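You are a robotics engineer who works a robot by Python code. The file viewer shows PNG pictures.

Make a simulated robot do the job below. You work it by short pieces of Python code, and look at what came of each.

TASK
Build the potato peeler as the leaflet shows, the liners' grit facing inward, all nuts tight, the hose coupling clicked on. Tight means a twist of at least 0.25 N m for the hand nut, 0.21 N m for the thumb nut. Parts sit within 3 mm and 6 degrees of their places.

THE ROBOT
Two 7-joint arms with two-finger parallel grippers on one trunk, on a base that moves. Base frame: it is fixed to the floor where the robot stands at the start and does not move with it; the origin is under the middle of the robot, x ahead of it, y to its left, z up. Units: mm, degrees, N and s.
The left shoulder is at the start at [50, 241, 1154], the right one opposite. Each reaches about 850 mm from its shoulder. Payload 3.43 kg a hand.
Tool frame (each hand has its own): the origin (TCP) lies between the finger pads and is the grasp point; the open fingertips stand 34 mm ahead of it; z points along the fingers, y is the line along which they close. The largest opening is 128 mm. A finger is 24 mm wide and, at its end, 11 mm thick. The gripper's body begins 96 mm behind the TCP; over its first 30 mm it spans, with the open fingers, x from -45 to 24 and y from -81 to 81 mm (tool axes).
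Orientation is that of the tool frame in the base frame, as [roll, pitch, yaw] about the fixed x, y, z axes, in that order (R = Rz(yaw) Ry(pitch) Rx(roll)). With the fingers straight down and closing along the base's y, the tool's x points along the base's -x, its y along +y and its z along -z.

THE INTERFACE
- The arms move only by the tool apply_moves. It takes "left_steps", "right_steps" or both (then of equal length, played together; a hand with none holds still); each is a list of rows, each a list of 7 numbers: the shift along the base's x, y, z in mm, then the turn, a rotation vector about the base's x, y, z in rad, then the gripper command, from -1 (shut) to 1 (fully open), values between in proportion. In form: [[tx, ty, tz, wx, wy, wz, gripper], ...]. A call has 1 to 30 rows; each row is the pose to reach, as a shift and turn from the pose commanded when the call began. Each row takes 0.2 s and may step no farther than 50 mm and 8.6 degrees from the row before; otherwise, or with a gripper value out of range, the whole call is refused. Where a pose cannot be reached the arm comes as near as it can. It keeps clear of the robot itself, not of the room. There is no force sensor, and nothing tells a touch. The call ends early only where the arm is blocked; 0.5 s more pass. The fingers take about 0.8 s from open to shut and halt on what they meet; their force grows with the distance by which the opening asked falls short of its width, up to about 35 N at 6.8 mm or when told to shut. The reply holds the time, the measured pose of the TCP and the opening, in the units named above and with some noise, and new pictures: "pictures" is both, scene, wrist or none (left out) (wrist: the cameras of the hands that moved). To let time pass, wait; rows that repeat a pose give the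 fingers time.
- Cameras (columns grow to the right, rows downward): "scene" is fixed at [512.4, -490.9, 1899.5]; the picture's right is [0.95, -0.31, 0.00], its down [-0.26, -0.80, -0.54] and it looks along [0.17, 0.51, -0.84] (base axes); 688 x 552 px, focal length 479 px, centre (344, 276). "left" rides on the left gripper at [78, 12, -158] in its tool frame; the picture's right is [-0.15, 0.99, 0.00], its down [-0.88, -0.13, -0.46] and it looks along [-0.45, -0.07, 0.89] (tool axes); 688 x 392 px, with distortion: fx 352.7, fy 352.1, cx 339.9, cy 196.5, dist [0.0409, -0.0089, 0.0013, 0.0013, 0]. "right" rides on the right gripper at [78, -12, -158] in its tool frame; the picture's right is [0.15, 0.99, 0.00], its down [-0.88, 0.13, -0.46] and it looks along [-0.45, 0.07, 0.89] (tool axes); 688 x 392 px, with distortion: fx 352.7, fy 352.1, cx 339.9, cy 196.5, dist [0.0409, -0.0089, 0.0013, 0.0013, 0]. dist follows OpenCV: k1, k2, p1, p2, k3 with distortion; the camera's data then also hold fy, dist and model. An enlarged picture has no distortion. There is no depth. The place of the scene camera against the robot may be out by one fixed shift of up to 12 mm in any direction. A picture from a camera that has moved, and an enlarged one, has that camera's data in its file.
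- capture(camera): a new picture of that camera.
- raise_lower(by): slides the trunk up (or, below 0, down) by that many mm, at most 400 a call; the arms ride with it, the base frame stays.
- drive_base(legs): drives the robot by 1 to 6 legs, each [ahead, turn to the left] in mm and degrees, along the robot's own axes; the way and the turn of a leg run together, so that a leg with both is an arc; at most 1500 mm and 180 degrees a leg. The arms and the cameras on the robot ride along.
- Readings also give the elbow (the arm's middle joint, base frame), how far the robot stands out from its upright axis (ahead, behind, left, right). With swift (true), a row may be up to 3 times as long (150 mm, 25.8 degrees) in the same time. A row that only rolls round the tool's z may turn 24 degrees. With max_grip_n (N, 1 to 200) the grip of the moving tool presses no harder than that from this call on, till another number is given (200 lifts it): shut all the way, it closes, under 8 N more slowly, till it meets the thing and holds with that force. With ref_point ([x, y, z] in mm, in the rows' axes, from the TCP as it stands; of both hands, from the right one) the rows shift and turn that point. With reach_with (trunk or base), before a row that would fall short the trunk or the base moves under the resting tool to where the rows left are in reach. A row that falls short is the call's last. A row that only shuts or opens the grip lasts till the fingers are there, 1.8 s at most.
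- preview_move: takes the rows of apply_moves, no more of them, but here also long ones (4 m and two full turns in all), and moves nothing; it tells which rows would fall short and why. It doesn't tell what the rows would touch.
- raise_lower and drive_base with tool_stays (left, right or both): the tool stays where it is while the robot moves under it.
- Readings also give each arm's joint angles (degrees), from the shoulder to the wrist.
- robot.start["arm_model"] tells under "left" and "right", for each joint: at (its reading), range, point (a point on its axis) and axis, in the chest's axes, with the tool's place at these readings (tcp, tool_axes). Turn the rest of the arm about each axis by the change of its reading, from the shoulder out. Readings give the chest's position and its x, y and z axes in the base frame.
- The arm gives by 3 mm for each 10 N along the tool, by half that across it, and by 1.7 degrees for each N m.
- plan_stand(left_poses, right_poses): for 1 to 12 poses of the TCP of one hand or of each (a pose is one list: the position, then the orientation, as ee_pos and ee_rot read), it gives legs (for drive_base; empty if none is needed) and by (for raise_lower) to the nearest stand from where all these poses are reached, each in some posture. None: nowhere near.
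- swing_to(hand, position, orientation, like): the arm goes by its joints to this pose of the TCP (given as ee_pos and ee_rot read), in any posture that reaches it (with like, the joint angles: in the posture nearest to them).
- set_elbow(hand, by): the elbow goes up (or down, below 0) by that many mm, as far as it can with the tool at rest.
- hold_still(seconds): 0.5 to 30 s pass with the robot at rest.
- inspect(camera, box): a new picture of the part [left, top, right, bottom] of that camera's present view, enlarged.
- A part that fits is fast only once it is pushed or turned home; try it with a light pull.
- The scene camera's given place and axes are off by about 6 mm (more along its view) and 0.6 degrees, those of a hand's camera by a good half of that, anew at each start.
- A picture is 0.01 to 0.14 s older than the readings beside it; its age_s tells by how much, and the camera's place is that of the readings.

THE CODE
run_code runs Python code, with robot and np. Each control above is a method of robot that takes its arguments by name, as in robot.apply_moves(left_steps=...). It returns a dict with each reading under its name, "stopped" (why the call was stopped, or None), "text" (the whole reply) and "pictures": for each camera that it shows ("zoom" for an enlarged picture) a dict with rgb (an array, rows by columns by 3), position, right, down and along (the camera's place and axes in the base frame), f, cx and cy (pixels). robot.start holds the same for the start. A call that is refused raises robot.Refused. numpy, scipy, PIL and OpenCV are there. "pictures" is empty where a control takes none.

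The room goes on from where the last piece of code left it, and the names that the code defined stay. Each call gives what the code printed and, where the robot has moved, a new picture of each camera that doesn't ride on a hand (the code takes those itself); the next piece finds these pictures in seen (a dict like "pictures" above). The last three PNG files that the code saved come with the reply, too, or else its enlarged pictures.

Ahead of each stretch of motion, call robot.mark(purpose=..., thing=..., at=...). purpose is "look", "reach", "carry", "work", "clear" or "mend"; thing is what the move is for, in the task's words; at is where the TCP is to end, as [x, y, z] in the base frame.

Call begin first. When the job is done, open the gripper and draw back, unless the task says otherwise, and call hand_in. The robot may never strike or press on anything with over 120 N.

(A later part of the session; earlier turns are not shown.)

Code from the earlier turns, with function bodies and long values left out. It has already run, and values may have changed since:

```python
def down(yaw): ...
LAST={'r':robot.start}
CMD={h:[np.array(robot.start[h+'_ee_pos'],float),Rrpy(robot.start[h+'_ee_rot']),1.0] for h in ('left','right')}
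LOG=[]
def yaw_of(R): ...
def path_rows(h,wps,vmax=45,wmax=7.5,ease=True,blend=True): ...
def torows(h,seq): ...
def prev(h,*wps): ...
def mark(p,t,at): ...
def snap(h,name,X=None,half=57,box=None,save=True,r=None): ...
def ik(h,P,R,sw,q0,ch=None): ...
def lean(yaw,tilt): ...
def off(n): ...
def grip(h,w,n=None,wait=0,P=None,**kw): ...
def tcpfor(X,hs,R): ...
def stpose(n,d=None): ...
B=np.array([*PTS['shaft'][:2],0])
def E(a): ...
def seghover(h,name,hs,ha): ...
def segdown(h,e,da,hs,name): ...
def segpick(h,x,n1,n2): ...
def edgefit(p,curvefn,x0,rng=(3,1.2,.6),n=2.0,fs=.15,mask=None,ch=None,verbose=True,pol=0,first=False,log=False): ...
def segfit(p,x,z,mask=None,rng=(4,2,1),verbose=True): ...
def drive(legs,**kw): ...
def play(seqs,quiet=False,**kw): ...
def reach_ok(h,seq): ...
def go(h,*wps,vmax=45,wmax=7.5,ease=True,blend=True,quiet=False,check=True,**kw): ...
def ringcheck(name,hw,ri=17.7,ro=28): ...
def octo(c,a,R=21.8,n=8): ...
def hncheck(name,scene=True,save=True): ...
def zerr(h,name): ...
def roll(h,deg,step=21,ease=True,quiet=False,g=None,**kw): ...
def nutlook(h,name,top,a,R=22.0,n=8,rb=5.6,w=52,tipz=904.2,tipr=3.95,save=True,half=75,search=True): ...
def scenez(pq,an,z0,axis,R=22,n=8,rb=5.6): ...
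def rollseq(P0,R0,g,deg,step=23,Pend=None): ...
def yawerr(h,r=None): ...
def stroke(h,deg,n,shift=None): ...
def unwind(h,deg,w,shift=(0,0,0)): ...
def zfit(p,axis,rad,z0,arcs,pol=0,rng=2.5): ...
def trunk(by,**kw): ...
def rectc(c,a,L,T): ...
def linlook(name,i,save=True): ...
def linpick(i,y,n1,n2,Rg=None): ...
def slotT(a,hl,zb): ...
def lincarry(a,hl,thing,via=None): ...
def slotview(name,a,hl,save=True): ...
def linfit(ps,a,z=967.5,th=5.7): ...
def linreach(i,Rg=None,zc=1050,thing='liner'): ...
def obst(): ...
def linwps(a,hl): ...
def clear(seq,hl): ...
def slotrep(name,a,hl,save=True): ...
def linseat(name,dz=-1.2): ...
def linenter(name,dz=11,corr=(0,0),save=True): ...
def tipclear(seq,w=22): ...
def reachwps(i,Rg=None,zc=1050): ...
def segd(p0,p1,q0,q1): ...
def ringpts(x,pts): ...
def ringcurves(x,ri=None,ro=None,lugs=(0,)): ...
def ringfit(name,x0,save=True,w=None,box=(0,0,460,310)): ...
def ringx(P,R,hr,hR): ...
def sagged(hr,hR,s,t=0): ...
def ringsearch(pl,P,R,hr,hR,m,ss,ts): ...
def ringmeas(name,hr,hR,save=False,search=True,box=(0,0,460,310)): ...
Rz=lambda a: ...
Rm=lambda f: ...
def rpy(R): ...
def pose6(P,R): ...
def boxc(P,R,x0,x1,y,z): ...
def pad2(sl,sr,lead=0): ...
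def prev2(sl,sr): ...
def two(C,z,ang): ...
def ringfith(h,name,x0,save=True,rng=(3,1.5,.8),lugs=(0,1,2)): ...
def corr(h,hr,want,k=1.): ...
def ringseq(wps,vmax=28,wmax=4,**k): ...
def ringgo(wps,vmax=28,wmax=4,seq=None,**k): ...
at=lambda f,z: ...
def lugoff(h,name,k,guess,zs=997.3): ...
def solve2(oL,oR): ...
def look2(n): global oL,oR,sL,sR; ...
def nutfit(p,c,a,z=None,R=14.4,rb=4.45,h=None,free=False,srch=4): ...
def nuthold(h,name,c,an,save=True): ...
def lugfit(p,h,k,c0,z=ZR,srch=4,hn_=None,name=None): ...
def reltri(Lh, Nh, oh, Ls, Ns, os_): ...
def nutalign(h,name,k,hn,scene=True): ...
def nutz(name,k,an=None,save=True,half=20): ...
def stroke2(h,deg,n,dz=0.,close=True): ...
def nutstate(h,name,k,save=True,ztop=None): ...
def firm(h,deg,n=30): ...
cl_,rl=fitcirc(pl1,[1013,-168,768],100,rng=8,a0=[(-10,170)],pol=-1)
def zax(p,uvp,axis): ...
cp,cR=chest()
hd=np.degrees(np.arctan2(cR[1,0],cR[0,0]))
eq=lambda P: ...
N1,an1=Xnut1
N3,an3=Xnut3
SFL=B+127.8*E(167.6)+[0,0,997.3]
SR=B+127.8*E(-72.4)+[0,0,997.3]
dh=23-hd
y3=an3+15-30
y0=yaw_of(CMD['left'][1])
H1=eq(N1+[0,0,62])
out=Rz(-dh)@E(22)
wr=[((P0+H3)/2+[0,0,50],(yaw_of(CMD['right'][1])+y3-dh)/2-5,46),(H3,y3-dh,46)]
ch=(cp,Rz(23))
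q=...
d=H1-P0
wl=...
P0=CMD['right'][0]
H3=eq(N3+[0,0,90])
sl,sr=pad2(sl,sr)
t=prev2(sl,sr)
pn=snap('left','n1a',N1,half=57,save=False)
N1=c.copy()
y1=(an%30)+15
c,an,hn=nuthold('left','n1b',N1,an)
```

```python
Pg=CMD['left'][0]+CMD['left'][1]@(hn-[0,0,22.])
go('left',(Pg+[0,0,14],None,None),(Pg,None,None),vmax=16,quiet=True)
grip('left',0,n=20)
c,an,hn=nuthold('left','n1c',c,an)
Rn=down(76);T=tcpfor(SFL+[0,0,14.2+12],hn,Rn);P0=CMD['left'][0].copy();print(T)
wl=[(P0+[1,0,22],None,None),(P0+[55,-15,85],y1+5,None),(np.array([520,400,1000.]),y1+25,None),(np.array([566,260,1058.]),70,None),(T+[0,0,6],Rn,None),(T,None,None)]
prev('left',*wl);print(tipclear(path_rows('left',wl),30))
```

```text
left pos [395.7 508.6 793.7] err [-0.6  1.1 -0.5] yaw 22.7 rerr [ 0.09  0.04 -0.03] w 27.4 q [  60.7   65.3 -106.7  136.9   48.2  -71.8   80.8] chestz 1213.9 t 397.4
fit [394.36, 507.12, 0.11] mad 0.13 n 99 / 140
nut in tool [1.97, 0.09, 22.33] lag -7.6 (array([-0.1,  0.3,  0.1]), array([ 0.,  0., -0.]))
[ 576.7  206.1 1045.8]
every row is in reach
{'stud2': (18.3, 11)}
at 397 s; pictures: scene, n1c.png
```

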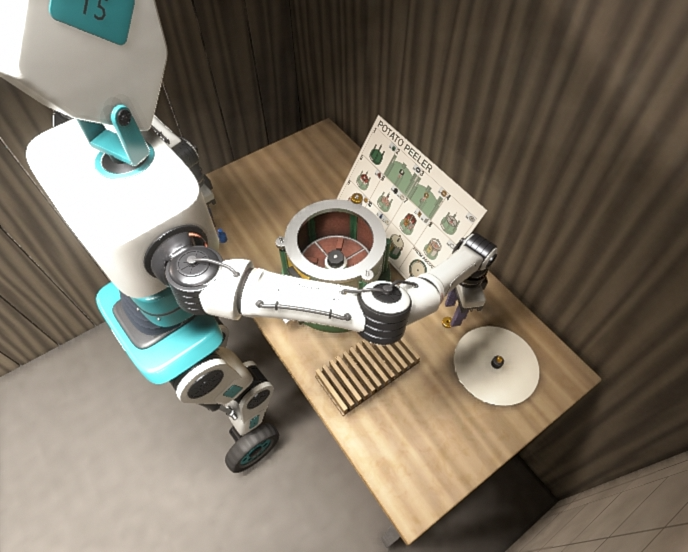

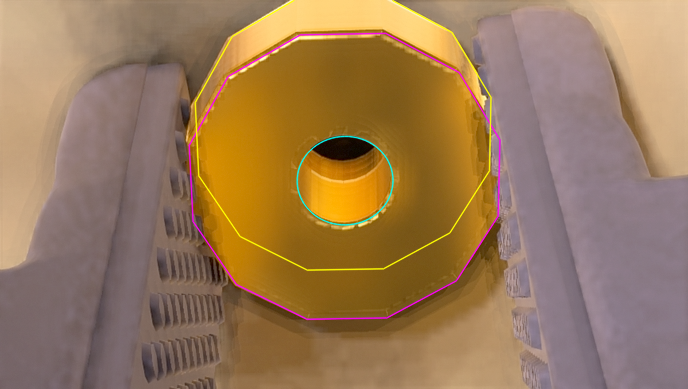

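```python
mark('carry','thumb nut',T-[0,0,28])
go('left',*wl,vmax=42)
v=nutalign('left','n1d',0,hn);print(LAST['r']['text'].split('\n')[3],[l for l in LAST['r']['text'].split('\n') if 'allow' in l])
P,R=stpose('n1d');c,an,hn2=nuthold('left','n1e',P+R@hn,an+76-y1,save=False)
```

```text
left pos [ 576.8  205.4 1044.5] err [ 0.1 -0.7 -1.3] yaw 76.0 rerr [-0.17 -0.27  0.  ] w 27.3 q [ 96.9  -6.7 -82.9  99.1  97.6 -94.8 160.1] chestz 1213.7 t 400.7
fit [575.88, 205.91] mad 0.06 n 79 / 272
nut top [ 576.8  203.3 1023.1] lug-nut [-0.94, 2.58, -42.36] (array([ 0.6, -0.8, -0.4]), array([-0.2, -0.2, -0. ]))
left_width: 27.3 ["left joints allow a turn about the tool's z of: [330.0, -10.0]"]
fit [576.95, 203.25, 54.27] mad 0.07 n 100 / 140
nut in tool [2.01, -0.06, 22.33] lag -6.7 (array([ 0.6, -0.8, -0.4]), array([-0.2, -0.2, -0. ]))
at 401 s; pictures: scene, n1d.png, n1ds.png
```

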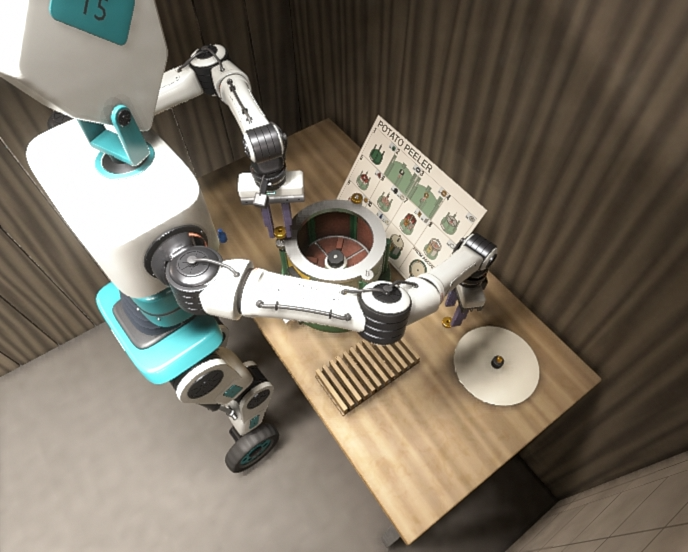

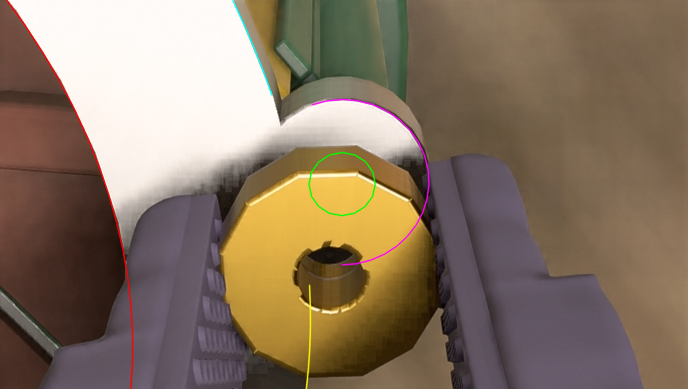

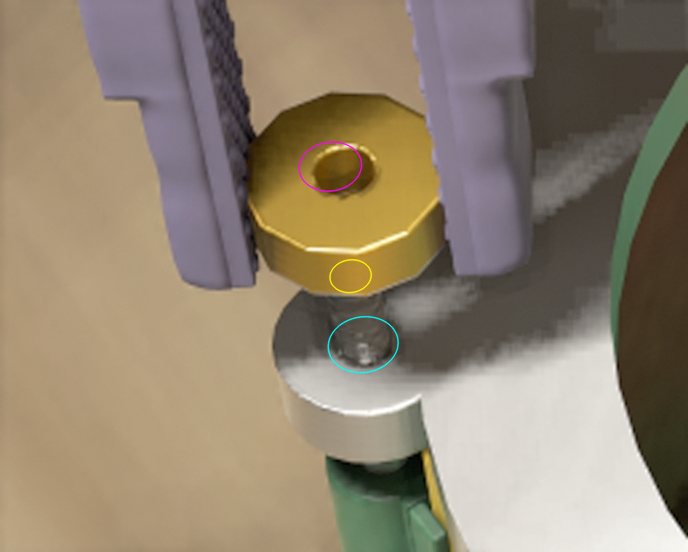

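```python
hn=hn2;ZR=981.
go('left',(CMD['left'][0]+[-1.0,2.2,-8],None,None),vmax=12)
v=nutalign('left','n1f',0,hn)
```

```text
left pos [ 576.7  206.6 1037.3] err [ 1.  -1.7 -0.5] yaw 76.0 rerr [-0.15 -0.17  0.  ] w 27.3 q [ 96.1  -6.4 -83.8  99.6  96.8 -94.2 160.1] chestz 1213.7 t 401.9
fit [575.0, 205.76] mad 0.06 n 78 / 272
nut top [ 576.2  205.1 1014.9] lug-nut [-1.19, 0.71, -33.92] (array([ 0.8, -1.2, -0.6]), array([-0.2, -0.2, -0. ]))
at 402 s; pictures: scene, n1f.png, n1fs.png
```

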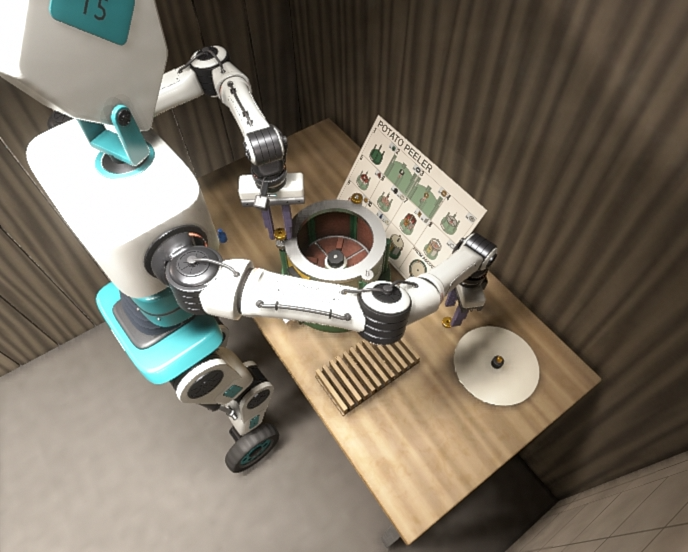

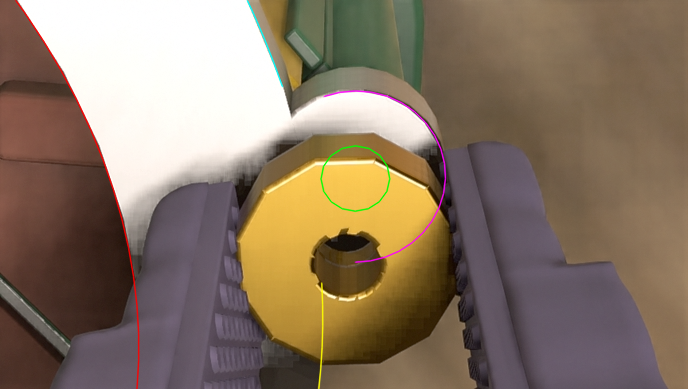

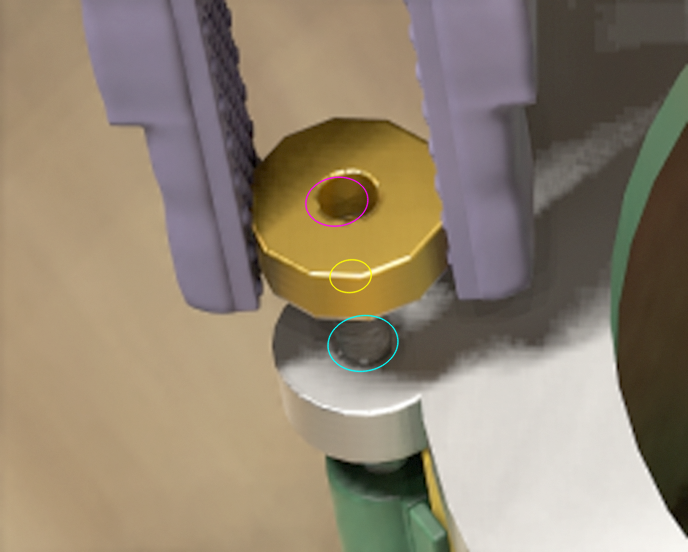

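```python
P0=CMD['left'][0]+[-1.15,.4,0];R0=CMD['left'][1]
play({'left':[(P0-[0,0,z],R0,-1.) for z in(.7,3,5.5,8.5)]})
v=nutalign('left','n1g',0,hn)
```

```text
left pos [ 576.3  208.9 1030. ] err [1.7 0.2 0.7] yaw 75.9 rerr [-0.27 -0.24 -0.1 ] w 27.3 q [ 95.3  -5.9 -84.6 100.4  95.9 -93.5 160.3] chestz 1213.7 t 403.0
fit [576.19, 206.41] mad 0.04 n 77 / 272
nut top [ 575.7  206.9 1007.6] lug-nut [0.48, -0.53, -26.61] (array([1.5, 0.3, 0.6]), array([-0.3, -0.3, -0. ]))
at 403 s; pictures: scene, n1g.png, n1gs.png
```

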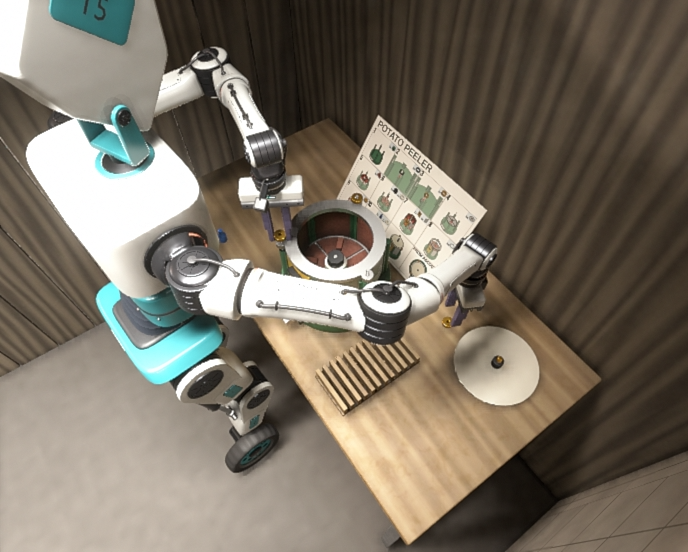

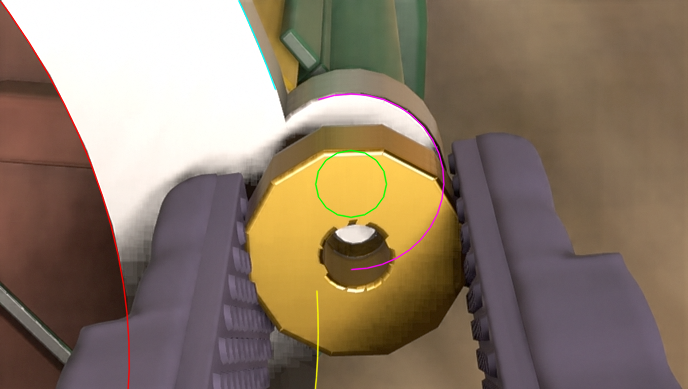

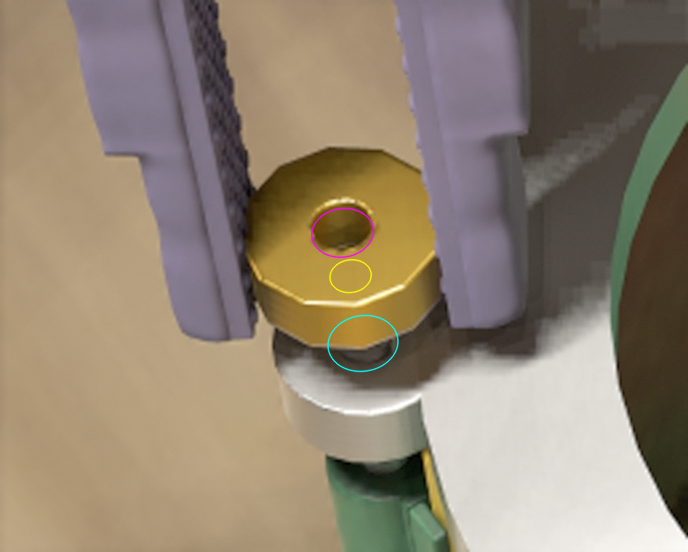

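```python
P0=CMD['left'][0]+[.3,-.3,0];R0=CMD['left'][1]
play({'left':[(P0-[0,0,z],R0,-1.) for z in(3,6.5,9.5,11.3)]})
c,an,lag,P=nutstate('left','n1h',0);pq=nutz('n1hs',0)
```

```text
left pos [ 573.8  208.1 1020.1] err [-1.1 -0.3  2.1] yaw 75.9 rerr [-0.24 -0.15 -0.1 ] w 27.3 q [ 94.5  -6.1 -85.7 100.5  94.9 -92.7 160.4] chestz 1213.8 t 404.1
fit [574.83, 205.63, -5.8] mad 0.06 n 99 / 140
nut-tcp [-0.42, -2.34, -22.0] angle 24.2 lag -6.8 stud tip above nut top -1.03 side [ 0. -0.] tcp-cmd [ 0.4 -0.4  2.3]
at 404 s; pictures: scene, n1h.png, n1hs.png
```

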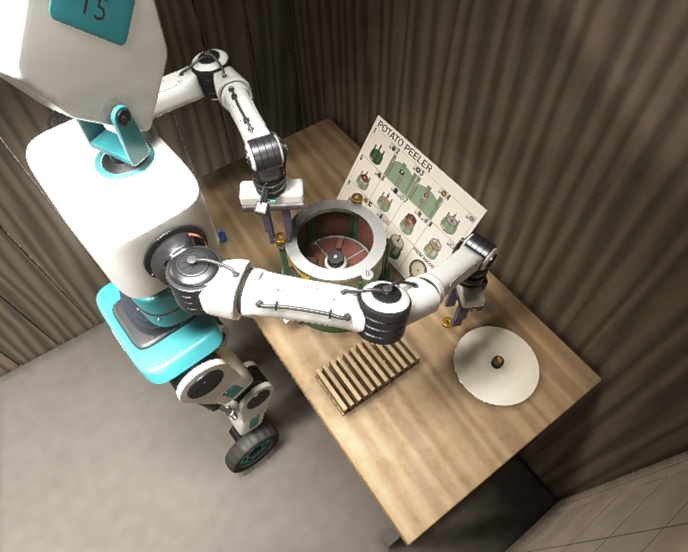

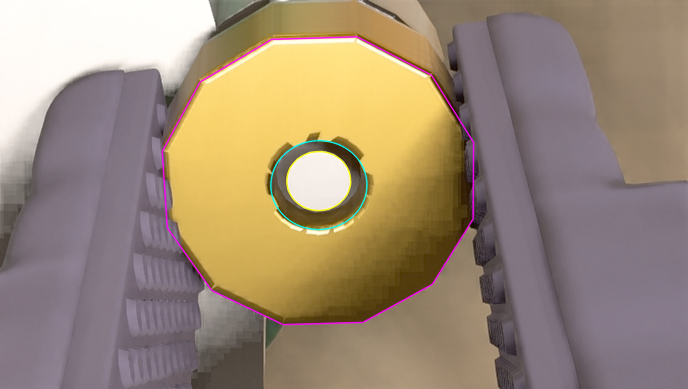

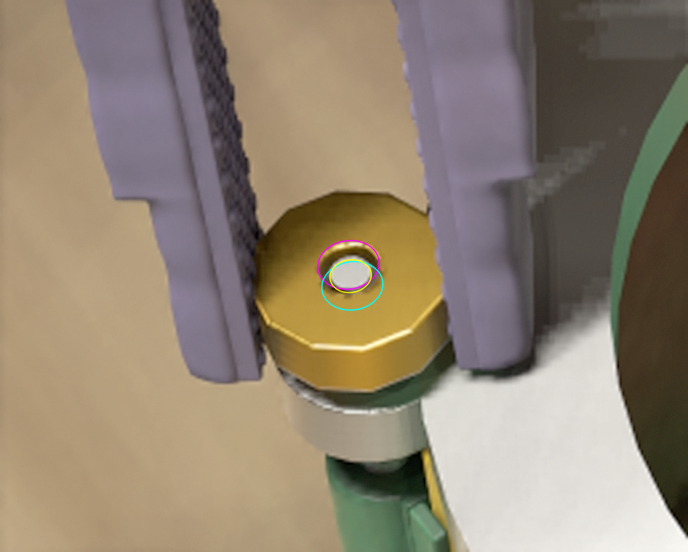

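```python
mark('work','thumb nut',CMD['left'][0]-[0,0,3.5])
def orbit(h,deg,ax,n):
    P0,R0,g=CMD[h];s=rollseq(P0,R0,-1.,-deg)
    rows=[[0,0,0]+row[3:] for row in torows(h,s)]
    r=robot.apply_moves(**{h+'_steps':rows},ref_point=[float(ax[0]),float(ax[1]),0.],max_grip_n=n)
    Rn=s[-1][1];A=np.array([ax[0],ax[1],0]);CMD[h]=[P0+A-Rn@R0.T@A,Rn,-1.];LAST['r']=r;LOG.append((r['t'],None,{k:v for k,v in r.items() if k!='pictures'}))
    print(r['stopped'],'orbit: yaw err %.2f %.2f'%yawerr(h),'w',r[h+'_width'],'err',np.array(r[h+'_ee_pos'])-CMD[h][0],'j7',r[h+'_joint angles'][6]);return r
ax=(CMD['left'][1]@hn)[:2];print(ax)
try:
    orbit('left',325,ax,15)
    c,an,lag,P=nutstate('left','n1i',0)
except robot.Refused as e: print('refused',e)
```

```text
[-0.4 -2. ]
None orbit: yaw err 0.00 -0.05 w 27.3 err [-0.2 -0.6  1.3] j7 -164.3
fit [574.45, 206.31, -0.93] mad 0.05 n 103 / 140
nut-tcp [0.61, -1.82, -22.55] angle 29.1 lag -6.9 stud tip above nut top 0.15 side [0. 0.] tcp-cmd [ 0.2 -0.2  0.8]
at 408 s; pictures: scene, n1i.png
```

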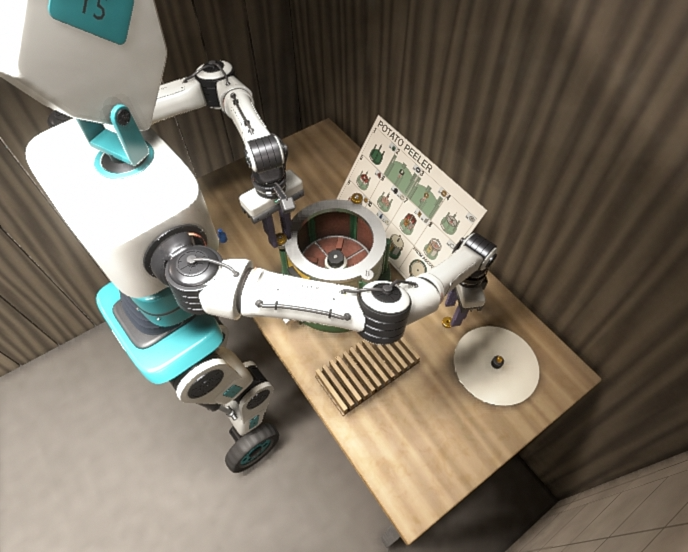

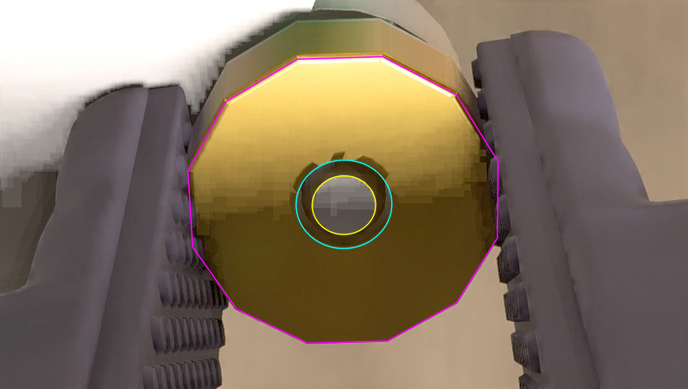

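```python
def cycle(h,k,name,back,deg,n,dz,ztop,sh0=(0,0),save=True):
    unwind(h,back,39,(sh0[0],sh0[1],dz))
    c,an,lag,P=nutstate(h,name+'a',k,ztop=ztop,save=False)
    sh=(c-P)*[1,1,0]
    stroke(h,deg,n,shift=sh*.7 if np.linalg.norm(sh)>1.0 else None)
    return nutstate(h,name+'b',k,ztop=ztop-deg/360*1.15,save=save)
c,an,lag,P=cycle('left',0,'n1j',329,329,15,-1.0,997.1,(c-P)[:2])
```

```text
unwind: yaw err 0.30 0.38 j7 164.8
fit [575.1, 205.84, -1.07] mad 0.08 n 137 / 140
nut-tcp [-0.0, -1.02, -19.88] angle 28.9 lag -6.4 stud tip above nut top 0.15 side [-0.1  0. ] tcp-cmd [ 0.8  0.4 -0.1]
stroke: yaw err -0.20 -0.21 w 27.1 err [ 0.9 -1.4 -0.9] j7 -164.3 t 419.1
fit [574.9, 205.92, 13.62] mad 0.06 n 104 / 140
nut-tcp [-0.45, 1.33, -20.81] angle 13.6 lag 7.8 stud tip above nut top 1.25 side [-0. -0.] tcp-cmd [ 1.1 -1.2 -0.2]
at 419 s; pictures: scene, n1jb.png
```

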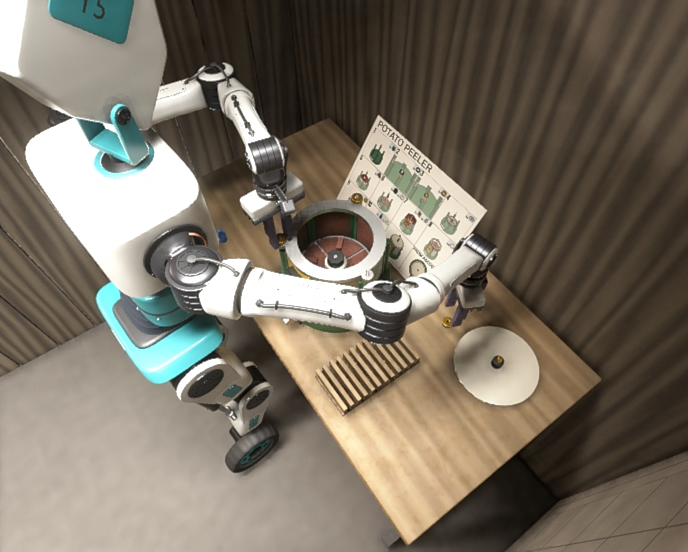

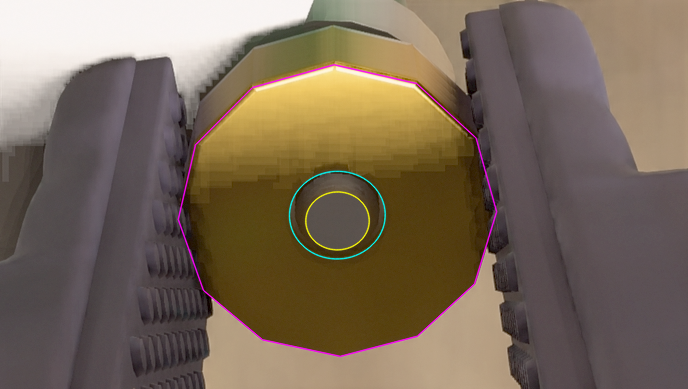

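```python
c,an,lag,P=cycle('left',0,'n1k',330,330,15,0.3,996.0,(0,.3))
```

```text
unwind: yaw err 0.30 0.30 j7 166.0
fit [575.28, 206.46, -16.22] mad 0.08 n 138 / 140
nut-tcp [-0.28, -0.15, -20.91] angle 13.8 lag 7.5 stud tip above nut top 1.21 side [-0.  0.] tcp-cmd [ 1.3  0.6 -0.4]
stroke: yaw err -0.20 -0.33 w 27.4 err [0.8 0.3 0.1] j7 -164.5 t 430.5
fit [574.91, 207.18, -1.53] mad 0.05 n 100 / 140
nut-tcp [-0.4, 1.03, -22.07] angle 28.5 lag -7.3 stud tip above nut top 2.40 side [-0. -0.] tcp-cmd [ 1.   0.1 -0.3]
at 430 s; pictures: scene, n1kb.png
```

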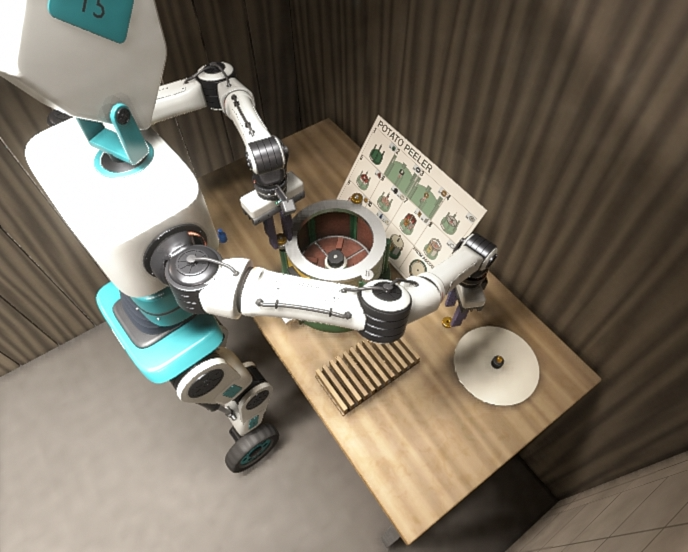

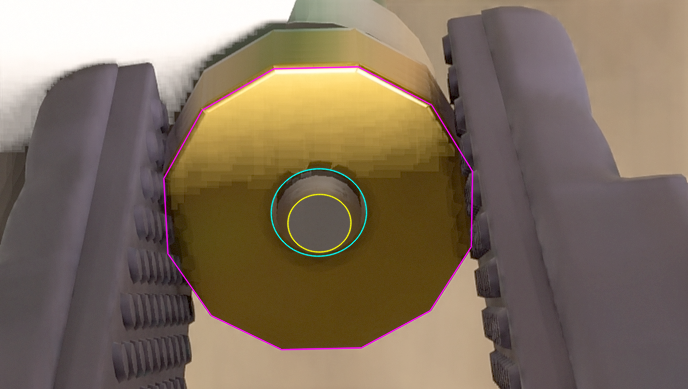

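```python
def tighten(h,k,name,back,first=45,step=20,maxdeg=200,ztop=994.8,goal=.8):
    unwind(h,back,39,(0,0,-.3))
    c,an,lag,P=nutstate(h,name+'a',k,ztop=ztop,save=False);sh=(c-P)*[1,1,0]
    stroke(h,first,200,shift=sh*.7 if np.linalg.norm(sh)>1.0 else None)
    return tightmore(h,k,name,step,maxdeg-first,ztop,goal)
def tightmore(h,k,name,step,maxdeg,ztop=994.8,goal=.8):
    tot=0;i=0
    while True:
        st=nutstate(h,name+'b%d'%i,k,ztop=ztop,save=False);e=np.mean(yawerr(h))
        if e>=goal or tot>=maxdeg: break
        dg=step if e<.15 else (10 if e<.5 else 6)
        P0,R0,g=CMD[h];r=play({h:[(P0,Rz(-dg*f)@R0,-1.) for f in((.3,.75,1) if dg>12 else(.5,1))]},quiet=True)
        print('turned',dg,'yaw err %.2f %.2f'%yawerr(h),'w',r[h+'_width'],'j7',r[h+'_joint angles'][6]);tot+=dg;i+=1
    return st
st=tighten('left',0,'n1l',210,first=50,step=25)
```

```text
unwind: yaw err 0.40 0.31 j7 46.0
fit [575.8, 203.67, -1.72] mad 0.09 n 139 / 140
nut-tcp [0.2, -2.08, -22.33] angle 28.3 lag -8.1 stud tip above nut top 2.76 side [-0.1 -0.1] tcp-cmd [ 1.3 -0.3  0.1]
stroke: yaw err -0.30 -0.31 w 28.8 err [-0.3 -0.3 -0.6] j7 -4.4 t 437.5
fit [574.49, 204.06, 7.08] mad 0.09 n 98 / 140
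nut-tcp [-0.05, 0.42, -21.65] angle 7.1 lag -8.6 stud tip above nut top -1.62 side [ 0.1 -0. ] tcp-cmd [ 0.1 -1.  -0.6]
turned 25 yaw err -0.30 -0.17 w 28.8 j7 -29.3
fit [574.02, 204.3, -17.82] mad 0.12 n 104 / 140
nut-tcp [-0.38, 0.38, -21.55] angle 12.2 lag -8.6 stud tip above nut top 2.32 side [ 0.3 -0.2] tcp-cmd [-0.  -0.7 -0.7]
turned 25 yaw err 0.10 0.05 w 28.7 j7 -54.1
fit [574.52, 204.42, 2.98] mad 0.18 n 91 / 140
nut-tcp [0.02, 0.49, -21.52] angle 3.0 lag 6.9 stud tip above nut top -0.94 side [-0.1  0.1] tcp-cmd [ 0.1 -0.7 -0.7]
turned 25 yaw err -0.10 -0.20 w 28.7 j7 -79.3
fit [574.37, 205.03, -8.45] mad 0.12 n 108 / 140
nut-tcp [-0.11, 0.61, -21.79] angle 21.6 lag -9.3 stud tip above nut top -1.50 side [ 0.1 -0.3] tcp-cmd [ 0.1 -0.2 -0.4]
turned 25 yaw err 0.30 0.34 w 28.8 j7 -103.9
fit [574.86, 205.21, -8.45] mad 0.16 n 95 / 140
nut-tcp [0.45, 0.12, -21.15] angle 21.5 lag -14.7 stud tip above nut top -0.30 side [-0.1 -0.3] tcp-cmd [ 0.   0.5 -1.1]
turned 10 yaw err 0.20 0.27 w 28.9 j7 -113.9
fit [574.7, 205.4, 1.16] mad 0.15 n 98 / 140
nut-tcp [-1.04, 0.38, -21.38] angle 1.2 lag 4.9 stud tip above nut top -1.15 side [-0.1 -0.1] tcp-cmd [ 1.3  0.4 -0.9]
turned 10 yaw err 0.10 0.10 w 28.6 j7 -124.1
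fit [575.14, 204.82, -2.61] mad 0.06 n 93 / 140
nut-tcp [-1.3, 0.71, -21.45] angle 27.4 lag 11.3 stud tip above nut top -1.52 side [0.1 0.1] tcp-cmd [ 2.  -0.5 -0.8]
turned 25 yaw err 1.00 1.04 w 27.2 j7 -148.2
fit [574.94, 205.76, -13.98] mad 0.12 n 102 / 140
nut-tcp [-0.85, 1.06, -21.57] angle 16.0 lag -6.0 stud tip above nut top -1.52 side [0.1 0. ] tcp-cmd [ 1.4  0.1 -0.7]
at 444 s; pictures: scene, 1406_zoom.png, 1409_zoom.png, 1412_zoom.png
```

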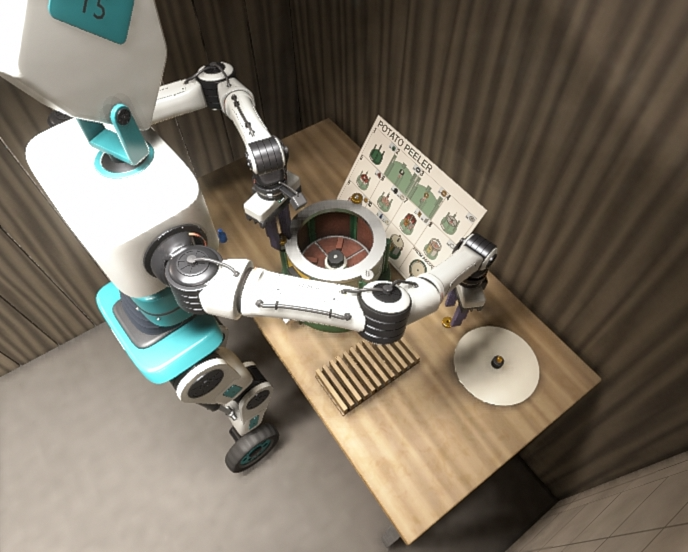

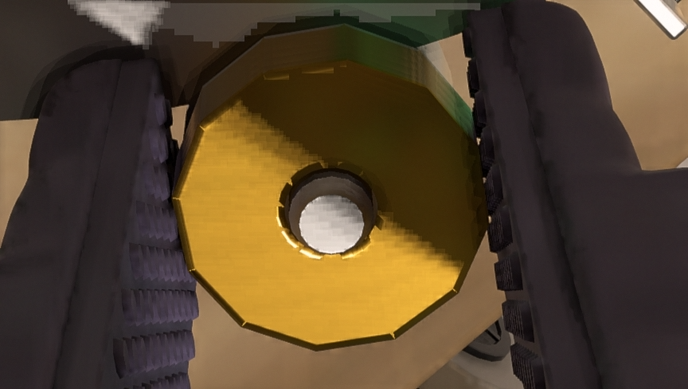

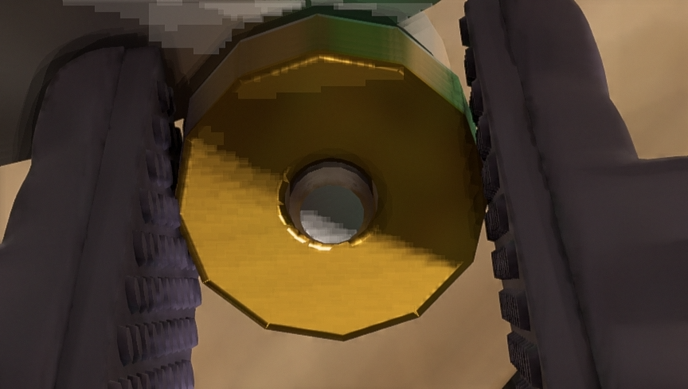

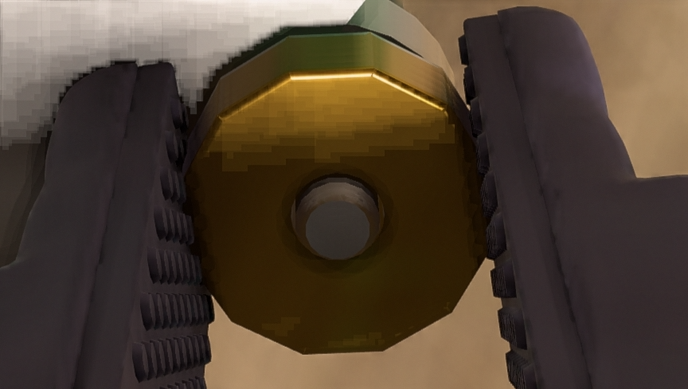

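```python
mark('clear','thumb nut',CMD['left'][0]+[0,0,60])
grip('left',42,n=200,quiet=True);print('open: yaw err %.2f %.2f'%yawerr('left'))
c,an,lag2,P=nutstate('left','n1z',0,ztop=994.8,save=False)
pq=nutz('n1zs',0)
pn=snap('right','n3a',N3,half=57,save=False)
c3,an3,x=nutfit(pn,N3,an3,h='right',R=14.8);print(c3,an3%30,off('n3a'))
pc_=snap('scene','blue_s',np.array([432,433,780.]),half=16,save=True)
```

```text
open: yaw err -0.10 -0.06
fit [574.34, 205.1, -14.18] mad 0.05 n 132 / 140
nut-tcp [-1.21, -0.27, -21.23] angle 15.8 lag -5.1 stud tip above nut top -1.23 side [0.2 0.1] tcp-cmd [ 1.1  0.8 -1. ]
fit [944.81, -23.27, 6.82] mad 0.10 n 123 / 140
[944.8 -23.3 772. ] 6.822147477262176 (array([0.1, 0.2, 0.5]), array([-0.,  0.,  0.]))
at 445 s; pictures: scene, n1zs.png, blue_s.png
```

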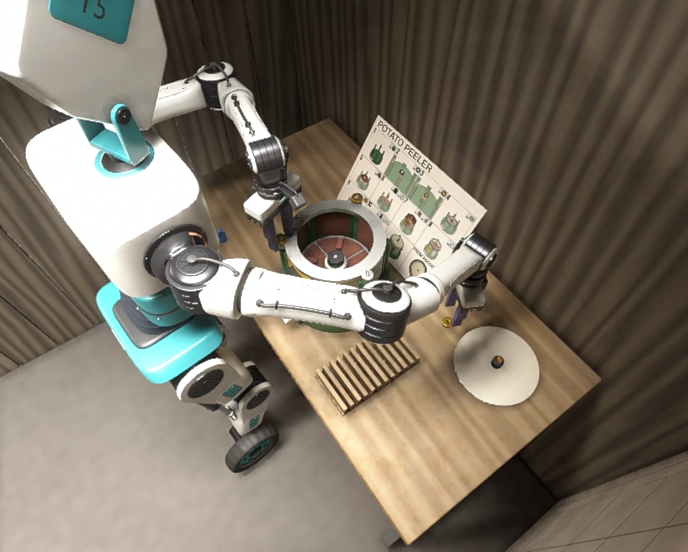

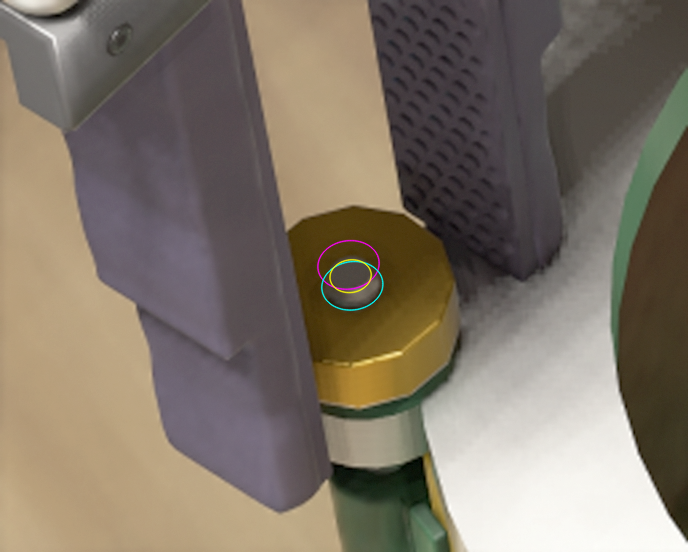

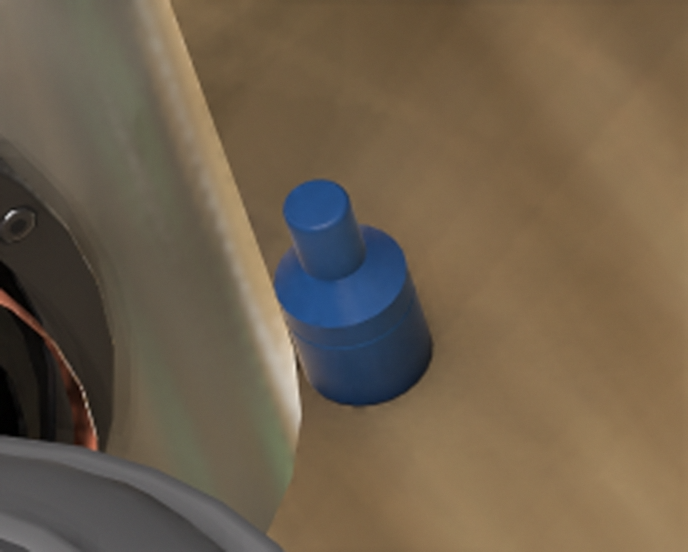

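```python
P0=CMD['left'][0];y0=yaw_of(CMD['left'][1]);print(y0)
Pk=np.array([520,425,960.]);d=Pk-P0;d[2]=0
wl=[(P0+[0,0,22],None,None),(P0+d*.15+[0,0,38],y0+12,None),(P0+d*.6+[0,0,15],y0+50,None),(Pk,-150,40)]
mark('clear','thumb nut',Pk);go('left',*wl,vmax=40)
N3=c3.copy();y3=an3%30+15-30
mark('reach','thumb nut',N3+[0,0,22])
go('right',(N3+[0,0,68],y3,None),(N3+[0,0,50],None,None),vmax=25)
c,an,hn=nuthold('right','n3b',N3,an3)
```

```text
126.00000000000006
left pos [521.7 424.8 958.6] err [ 1.7 -0.2 -1.4] yaw -150.0 rerr [-0.04 -0.14 -0.  ] w 40.1 q [ 87.4  38.2 -90.5 129.3  87.  -89.5 -81.4] chestz 1210.3 t 447.6
right pos [945.2 -23.7 820.9] err [ 0.4 -0.4 -1.1] yaw -8.1 rerr [-0.08  0.11  0.08] w 45.0 q [  81.2   49.3 -107.4   55.1  -80.5   67.1 -144.7] chestz 1210.3 t 449.2
fit [945.34, -22.7, 7.86] mad 0.13 n 131 / 140
nut in tool [0.23, 0.65, 49.51] lag 1.0 (array([ 0.8, -0.1, -0.5]), array([0. , 0.1, 0. ]))
at 449 s; pictures: scene, n3b.png
```

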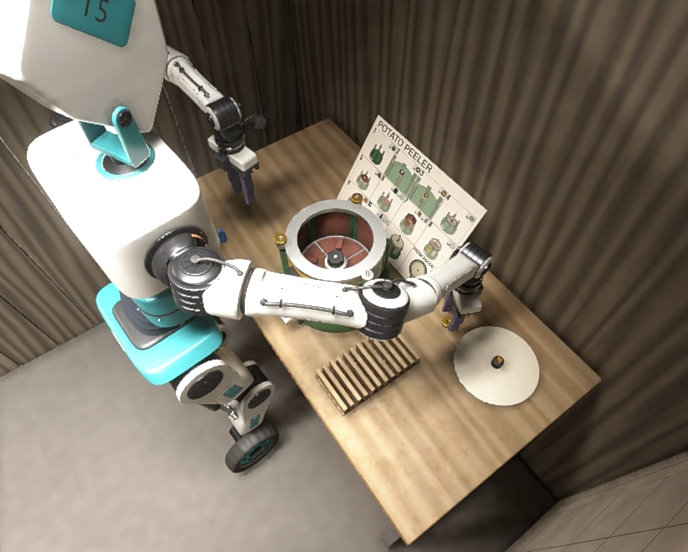

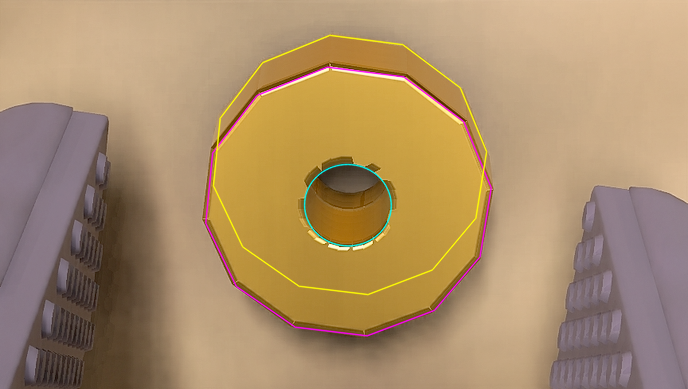

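```python
Pg=CMD['right'][0]+CMD['right'][1]@(hn-[0.5,0,23.2])
go('right',(Pg+[0,0,14],y3+1,None),(Pg,None,None),vmax=16,quiet=True)
grip('right',0,n=20)
c,an,hn=nuthold('right','n3c',c+[0,0,1],an)
Rn=down(52);T=tcpfor(SR+[0,0,14.2+13],hn,Rn);P0=CMD['right'][0].copy();print(T)
d=T-P0;d[2]=0
wr=[(P0+[0,0,30],None,None),(P0+d*.2+[0,0,150],y3+12,None),(np.array([*(P0+d*.55)[:2],1040]),30,None),(np.array([*(P0+d*.92)[:2],1058]),50,None),(T+[0,0,5],Rn,None),(T,None,None)]
prev('right',*wr);print(tipclear(path_rows('right',wr),30))
```

```text
right pos [946.2 -23.3 796.7] err [ 1.  -0.6  1. ] yaw -7.2 rerr [-0.09  0.11 -0.02] w 29.2 q [  77.7   47.  -106.8   51.1  -79.8   64.8 -147.5] chestz 1210.3 t 452.0
fit [944.79, -22.2, 6.51] mad 0.05 n 111 / 140
nut in tool [1.39, -0.1, 23.23] lag -1.4 (array([1.1, 0.4, 0.5]), array([0. , 0.1, 0.1]))
[ 740.4   56.1 1047.7]
every row is in reach
{'stud4': (19.7, 10)}
at 452 s; pictures: scene, n3c.png
```

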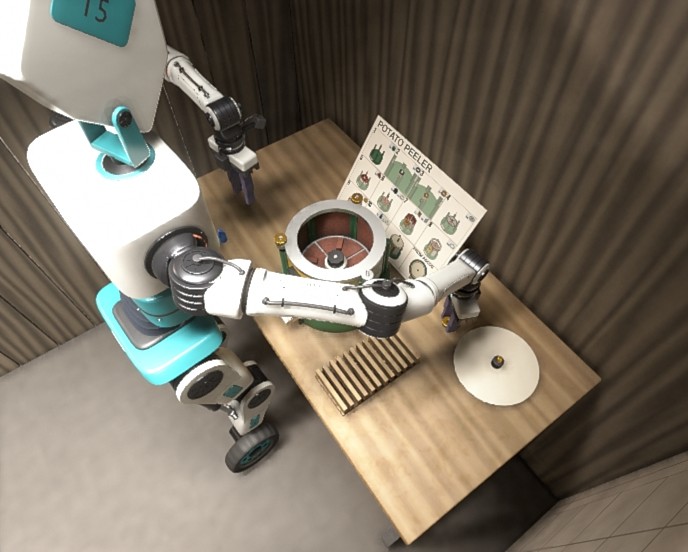

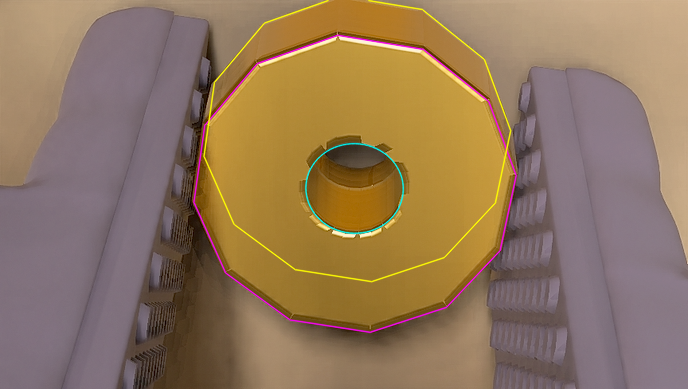

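```python
mark('carry','thumb nut',T-[0,0,28])
go('right',*wr,vmax=42)
ZR=981.3
v=nutalign('right','n3d',1,hn);print([l for l in LAST['r']['text'].split('\n') if 'allow' in l])
P,R=stpose('n3d');c,an,hn2=nuthold('right','n3e',P+R@hn,an+59,save=False)
```

```text
right pos [ 742.    56.  1049.8] err [ 1.6 -0.1  2.1] yaw 52.0 rerr [ 0.08 -0.06 -0.  ] w 29.2 q [ 110.    68.9  -99.2  118.5  -79.2   94.8 -159.9] chestz 1215.4 t 454.9
fit [739.64, 56.07] mad 0.06 n 89 / 272
nut top [ 740.8   54.9 1027.1] lug-nut [-1.19, 1.2, -45.84] (array([ 1.2, -0.1,  2.6]), array([ 0.1, -0. , -0.1]))
["right joints allow a turn about the tool's z of: [330.0, -10.0]"]
fit [740.94, 54.78, 65.54] mad 0.08 n 113 / 140
nut in tool [1.4, -0.25, 23.23] lag -1.3 (array([ 1.2, -0.1,  2.6]), array([ 0.1, -0. , -0.1]))
at 455 s; pictures: scene, n3d.png, n3ds.png
```

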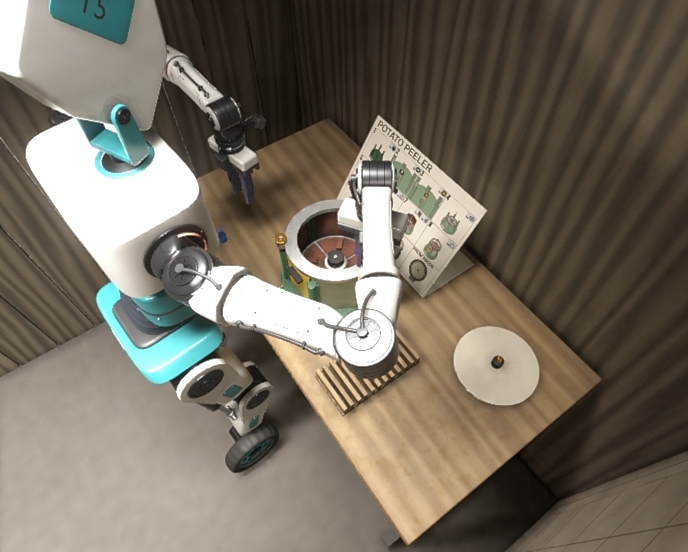

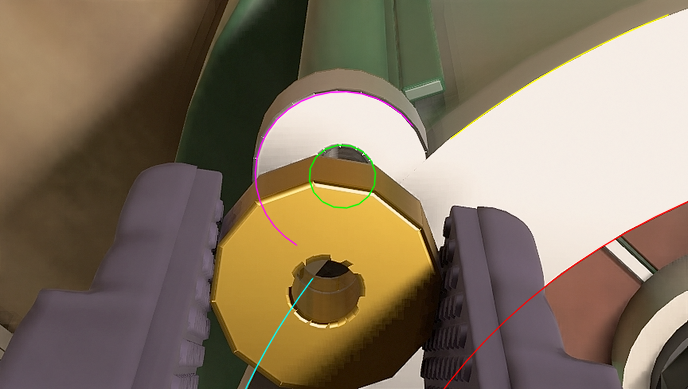

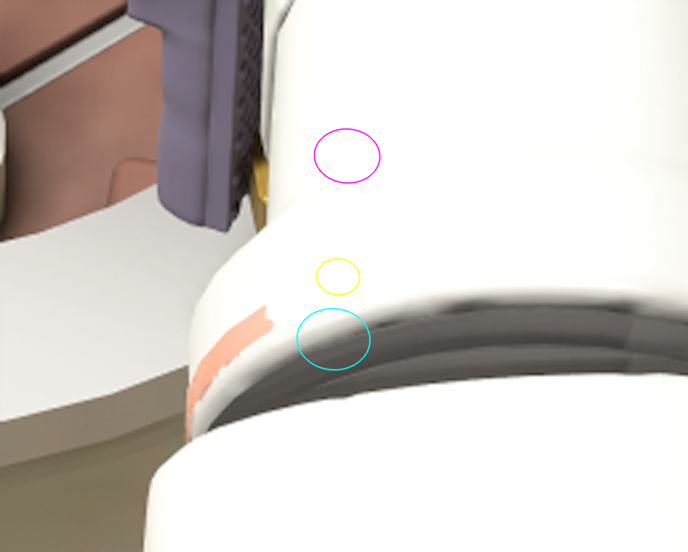

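```python
hn=hn2
pz=snap('right','n3d2',SR*[1,1,0]+[0,0,985],half=30,save=True)
go('right',(CMD['right'][0]+[-1.3,1.3,-12],None,None),vmax=12)
v=nutalign('right','n3f',1,hn,scene=False)
```

```text
right pos [ 740.1   57.2 1035.6] err [ 1.  -0.2 -0.1] yaw 51.8 rerr [ 0.02 -0.14 -0.2 ] w 29.2 q [ 108.3   69.   -99.8  119.2  -80.7   93.1 -159.5] chestz 1215.4 t 455.5
fit [738.92, 56.51] mad 0.08 n 82 / 272
nut top [ 739.2   56.6 1013.4] lug-nut [-0.26, -0.04, -32.12] (array([0.7, 0.4, 0.9]), array([ 0.1, -0.1, -0.2]))
at 456 s; pictures: scene, n3d2.png, n3f.png
```

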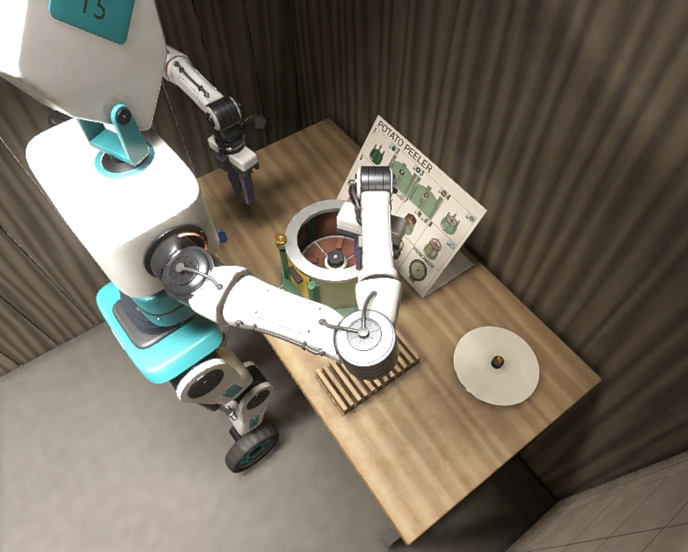

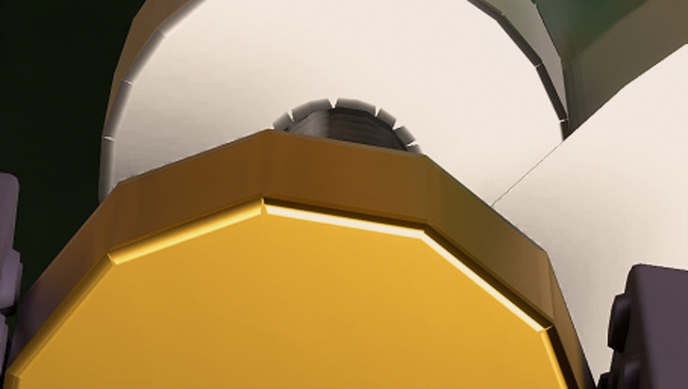

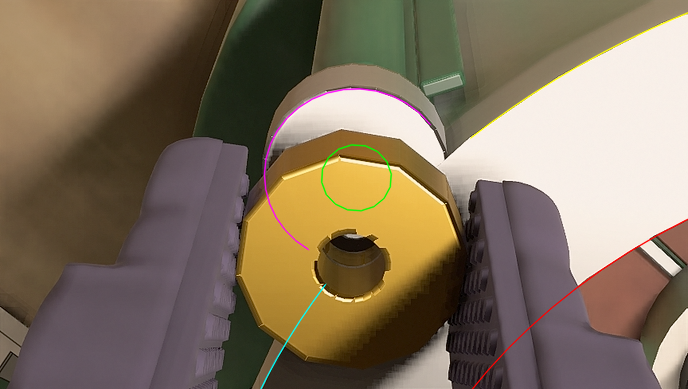

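```python
P0=CMD['right'][0]+[-.2,-.1,0];R0=CMD['right'][1]
play({'right':[(P0-[0,0,z],R0,-1.) for z in(1.5,4,6.5)]})
v=nutalign('right','n3g',1,hn,scene=False)
```

```text
right pos [ 740.1   55.8 1028.5] err [ 1.2 -1.5 -0.7] yaw 51.8 rerr [-0.   0.  -0.2] w 29.2 q [ 107.5   69.4 -100.2  119.7  -81.5   92.4 -159.5] chestz 1215.4 t 456.4
fit [739.31, 55.82] mad 0.07 n 75 / 272
nut top [ 738.7   55.3 1006. ] lug-nut [0.59, 0.53, -24.71] (array([ 0.5, -0.8,  0. ]), array([ 0. ,  0. , -0.2]))
at 456 s; pictures: scene, n3g.png
```

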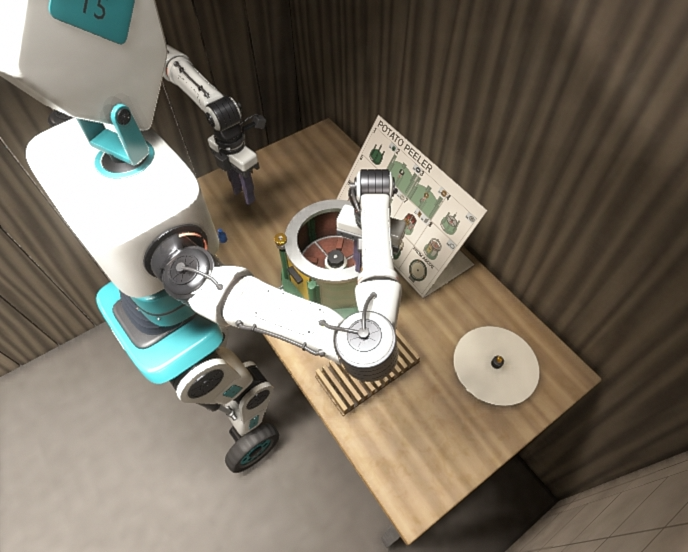

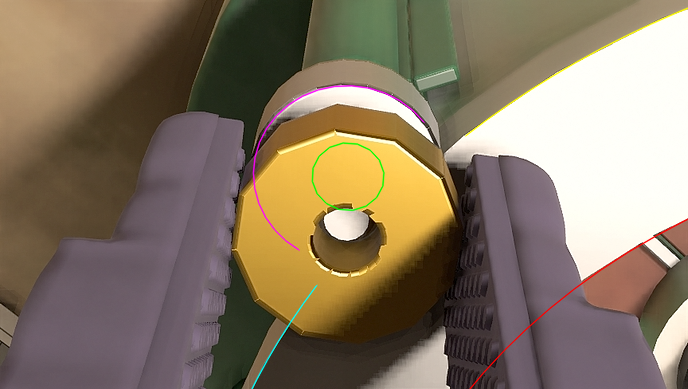

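```python
P0=CMD['right'][0]+[.3,.3,0];R0=CMD['right'][1]
play({'right':[(P0-[0,0,z],R0,-1.) for z in(3,6,8.8)]})
c,an,lag,P=nutstate('right','n3h',1,ztop=998.4)
```

```text
right pos [ 739.3   56.1 1021.4] err [ 0.1 -1.5  1. ] yaw 51.8 rerr [ 0.02 -0.14 -0.2 ] w 29.2 q [ 106.6   69.5 -100.5  119.9  -82.6   91.4 -159.4] chestz 1215.5 t 457.3
fit [739.09, 55.58, 5.52] mad 0.11 n 114 / 140
nut-tcp [-0.46, -0.98, -23.81] angle 5.5 lag -1.2 stud tip above nut top -1.08 side [-0.1  0.1] tcp-cmd [ 0.4 -1.   1.8]
at 457 s; pictures: scene, n3h.png
```

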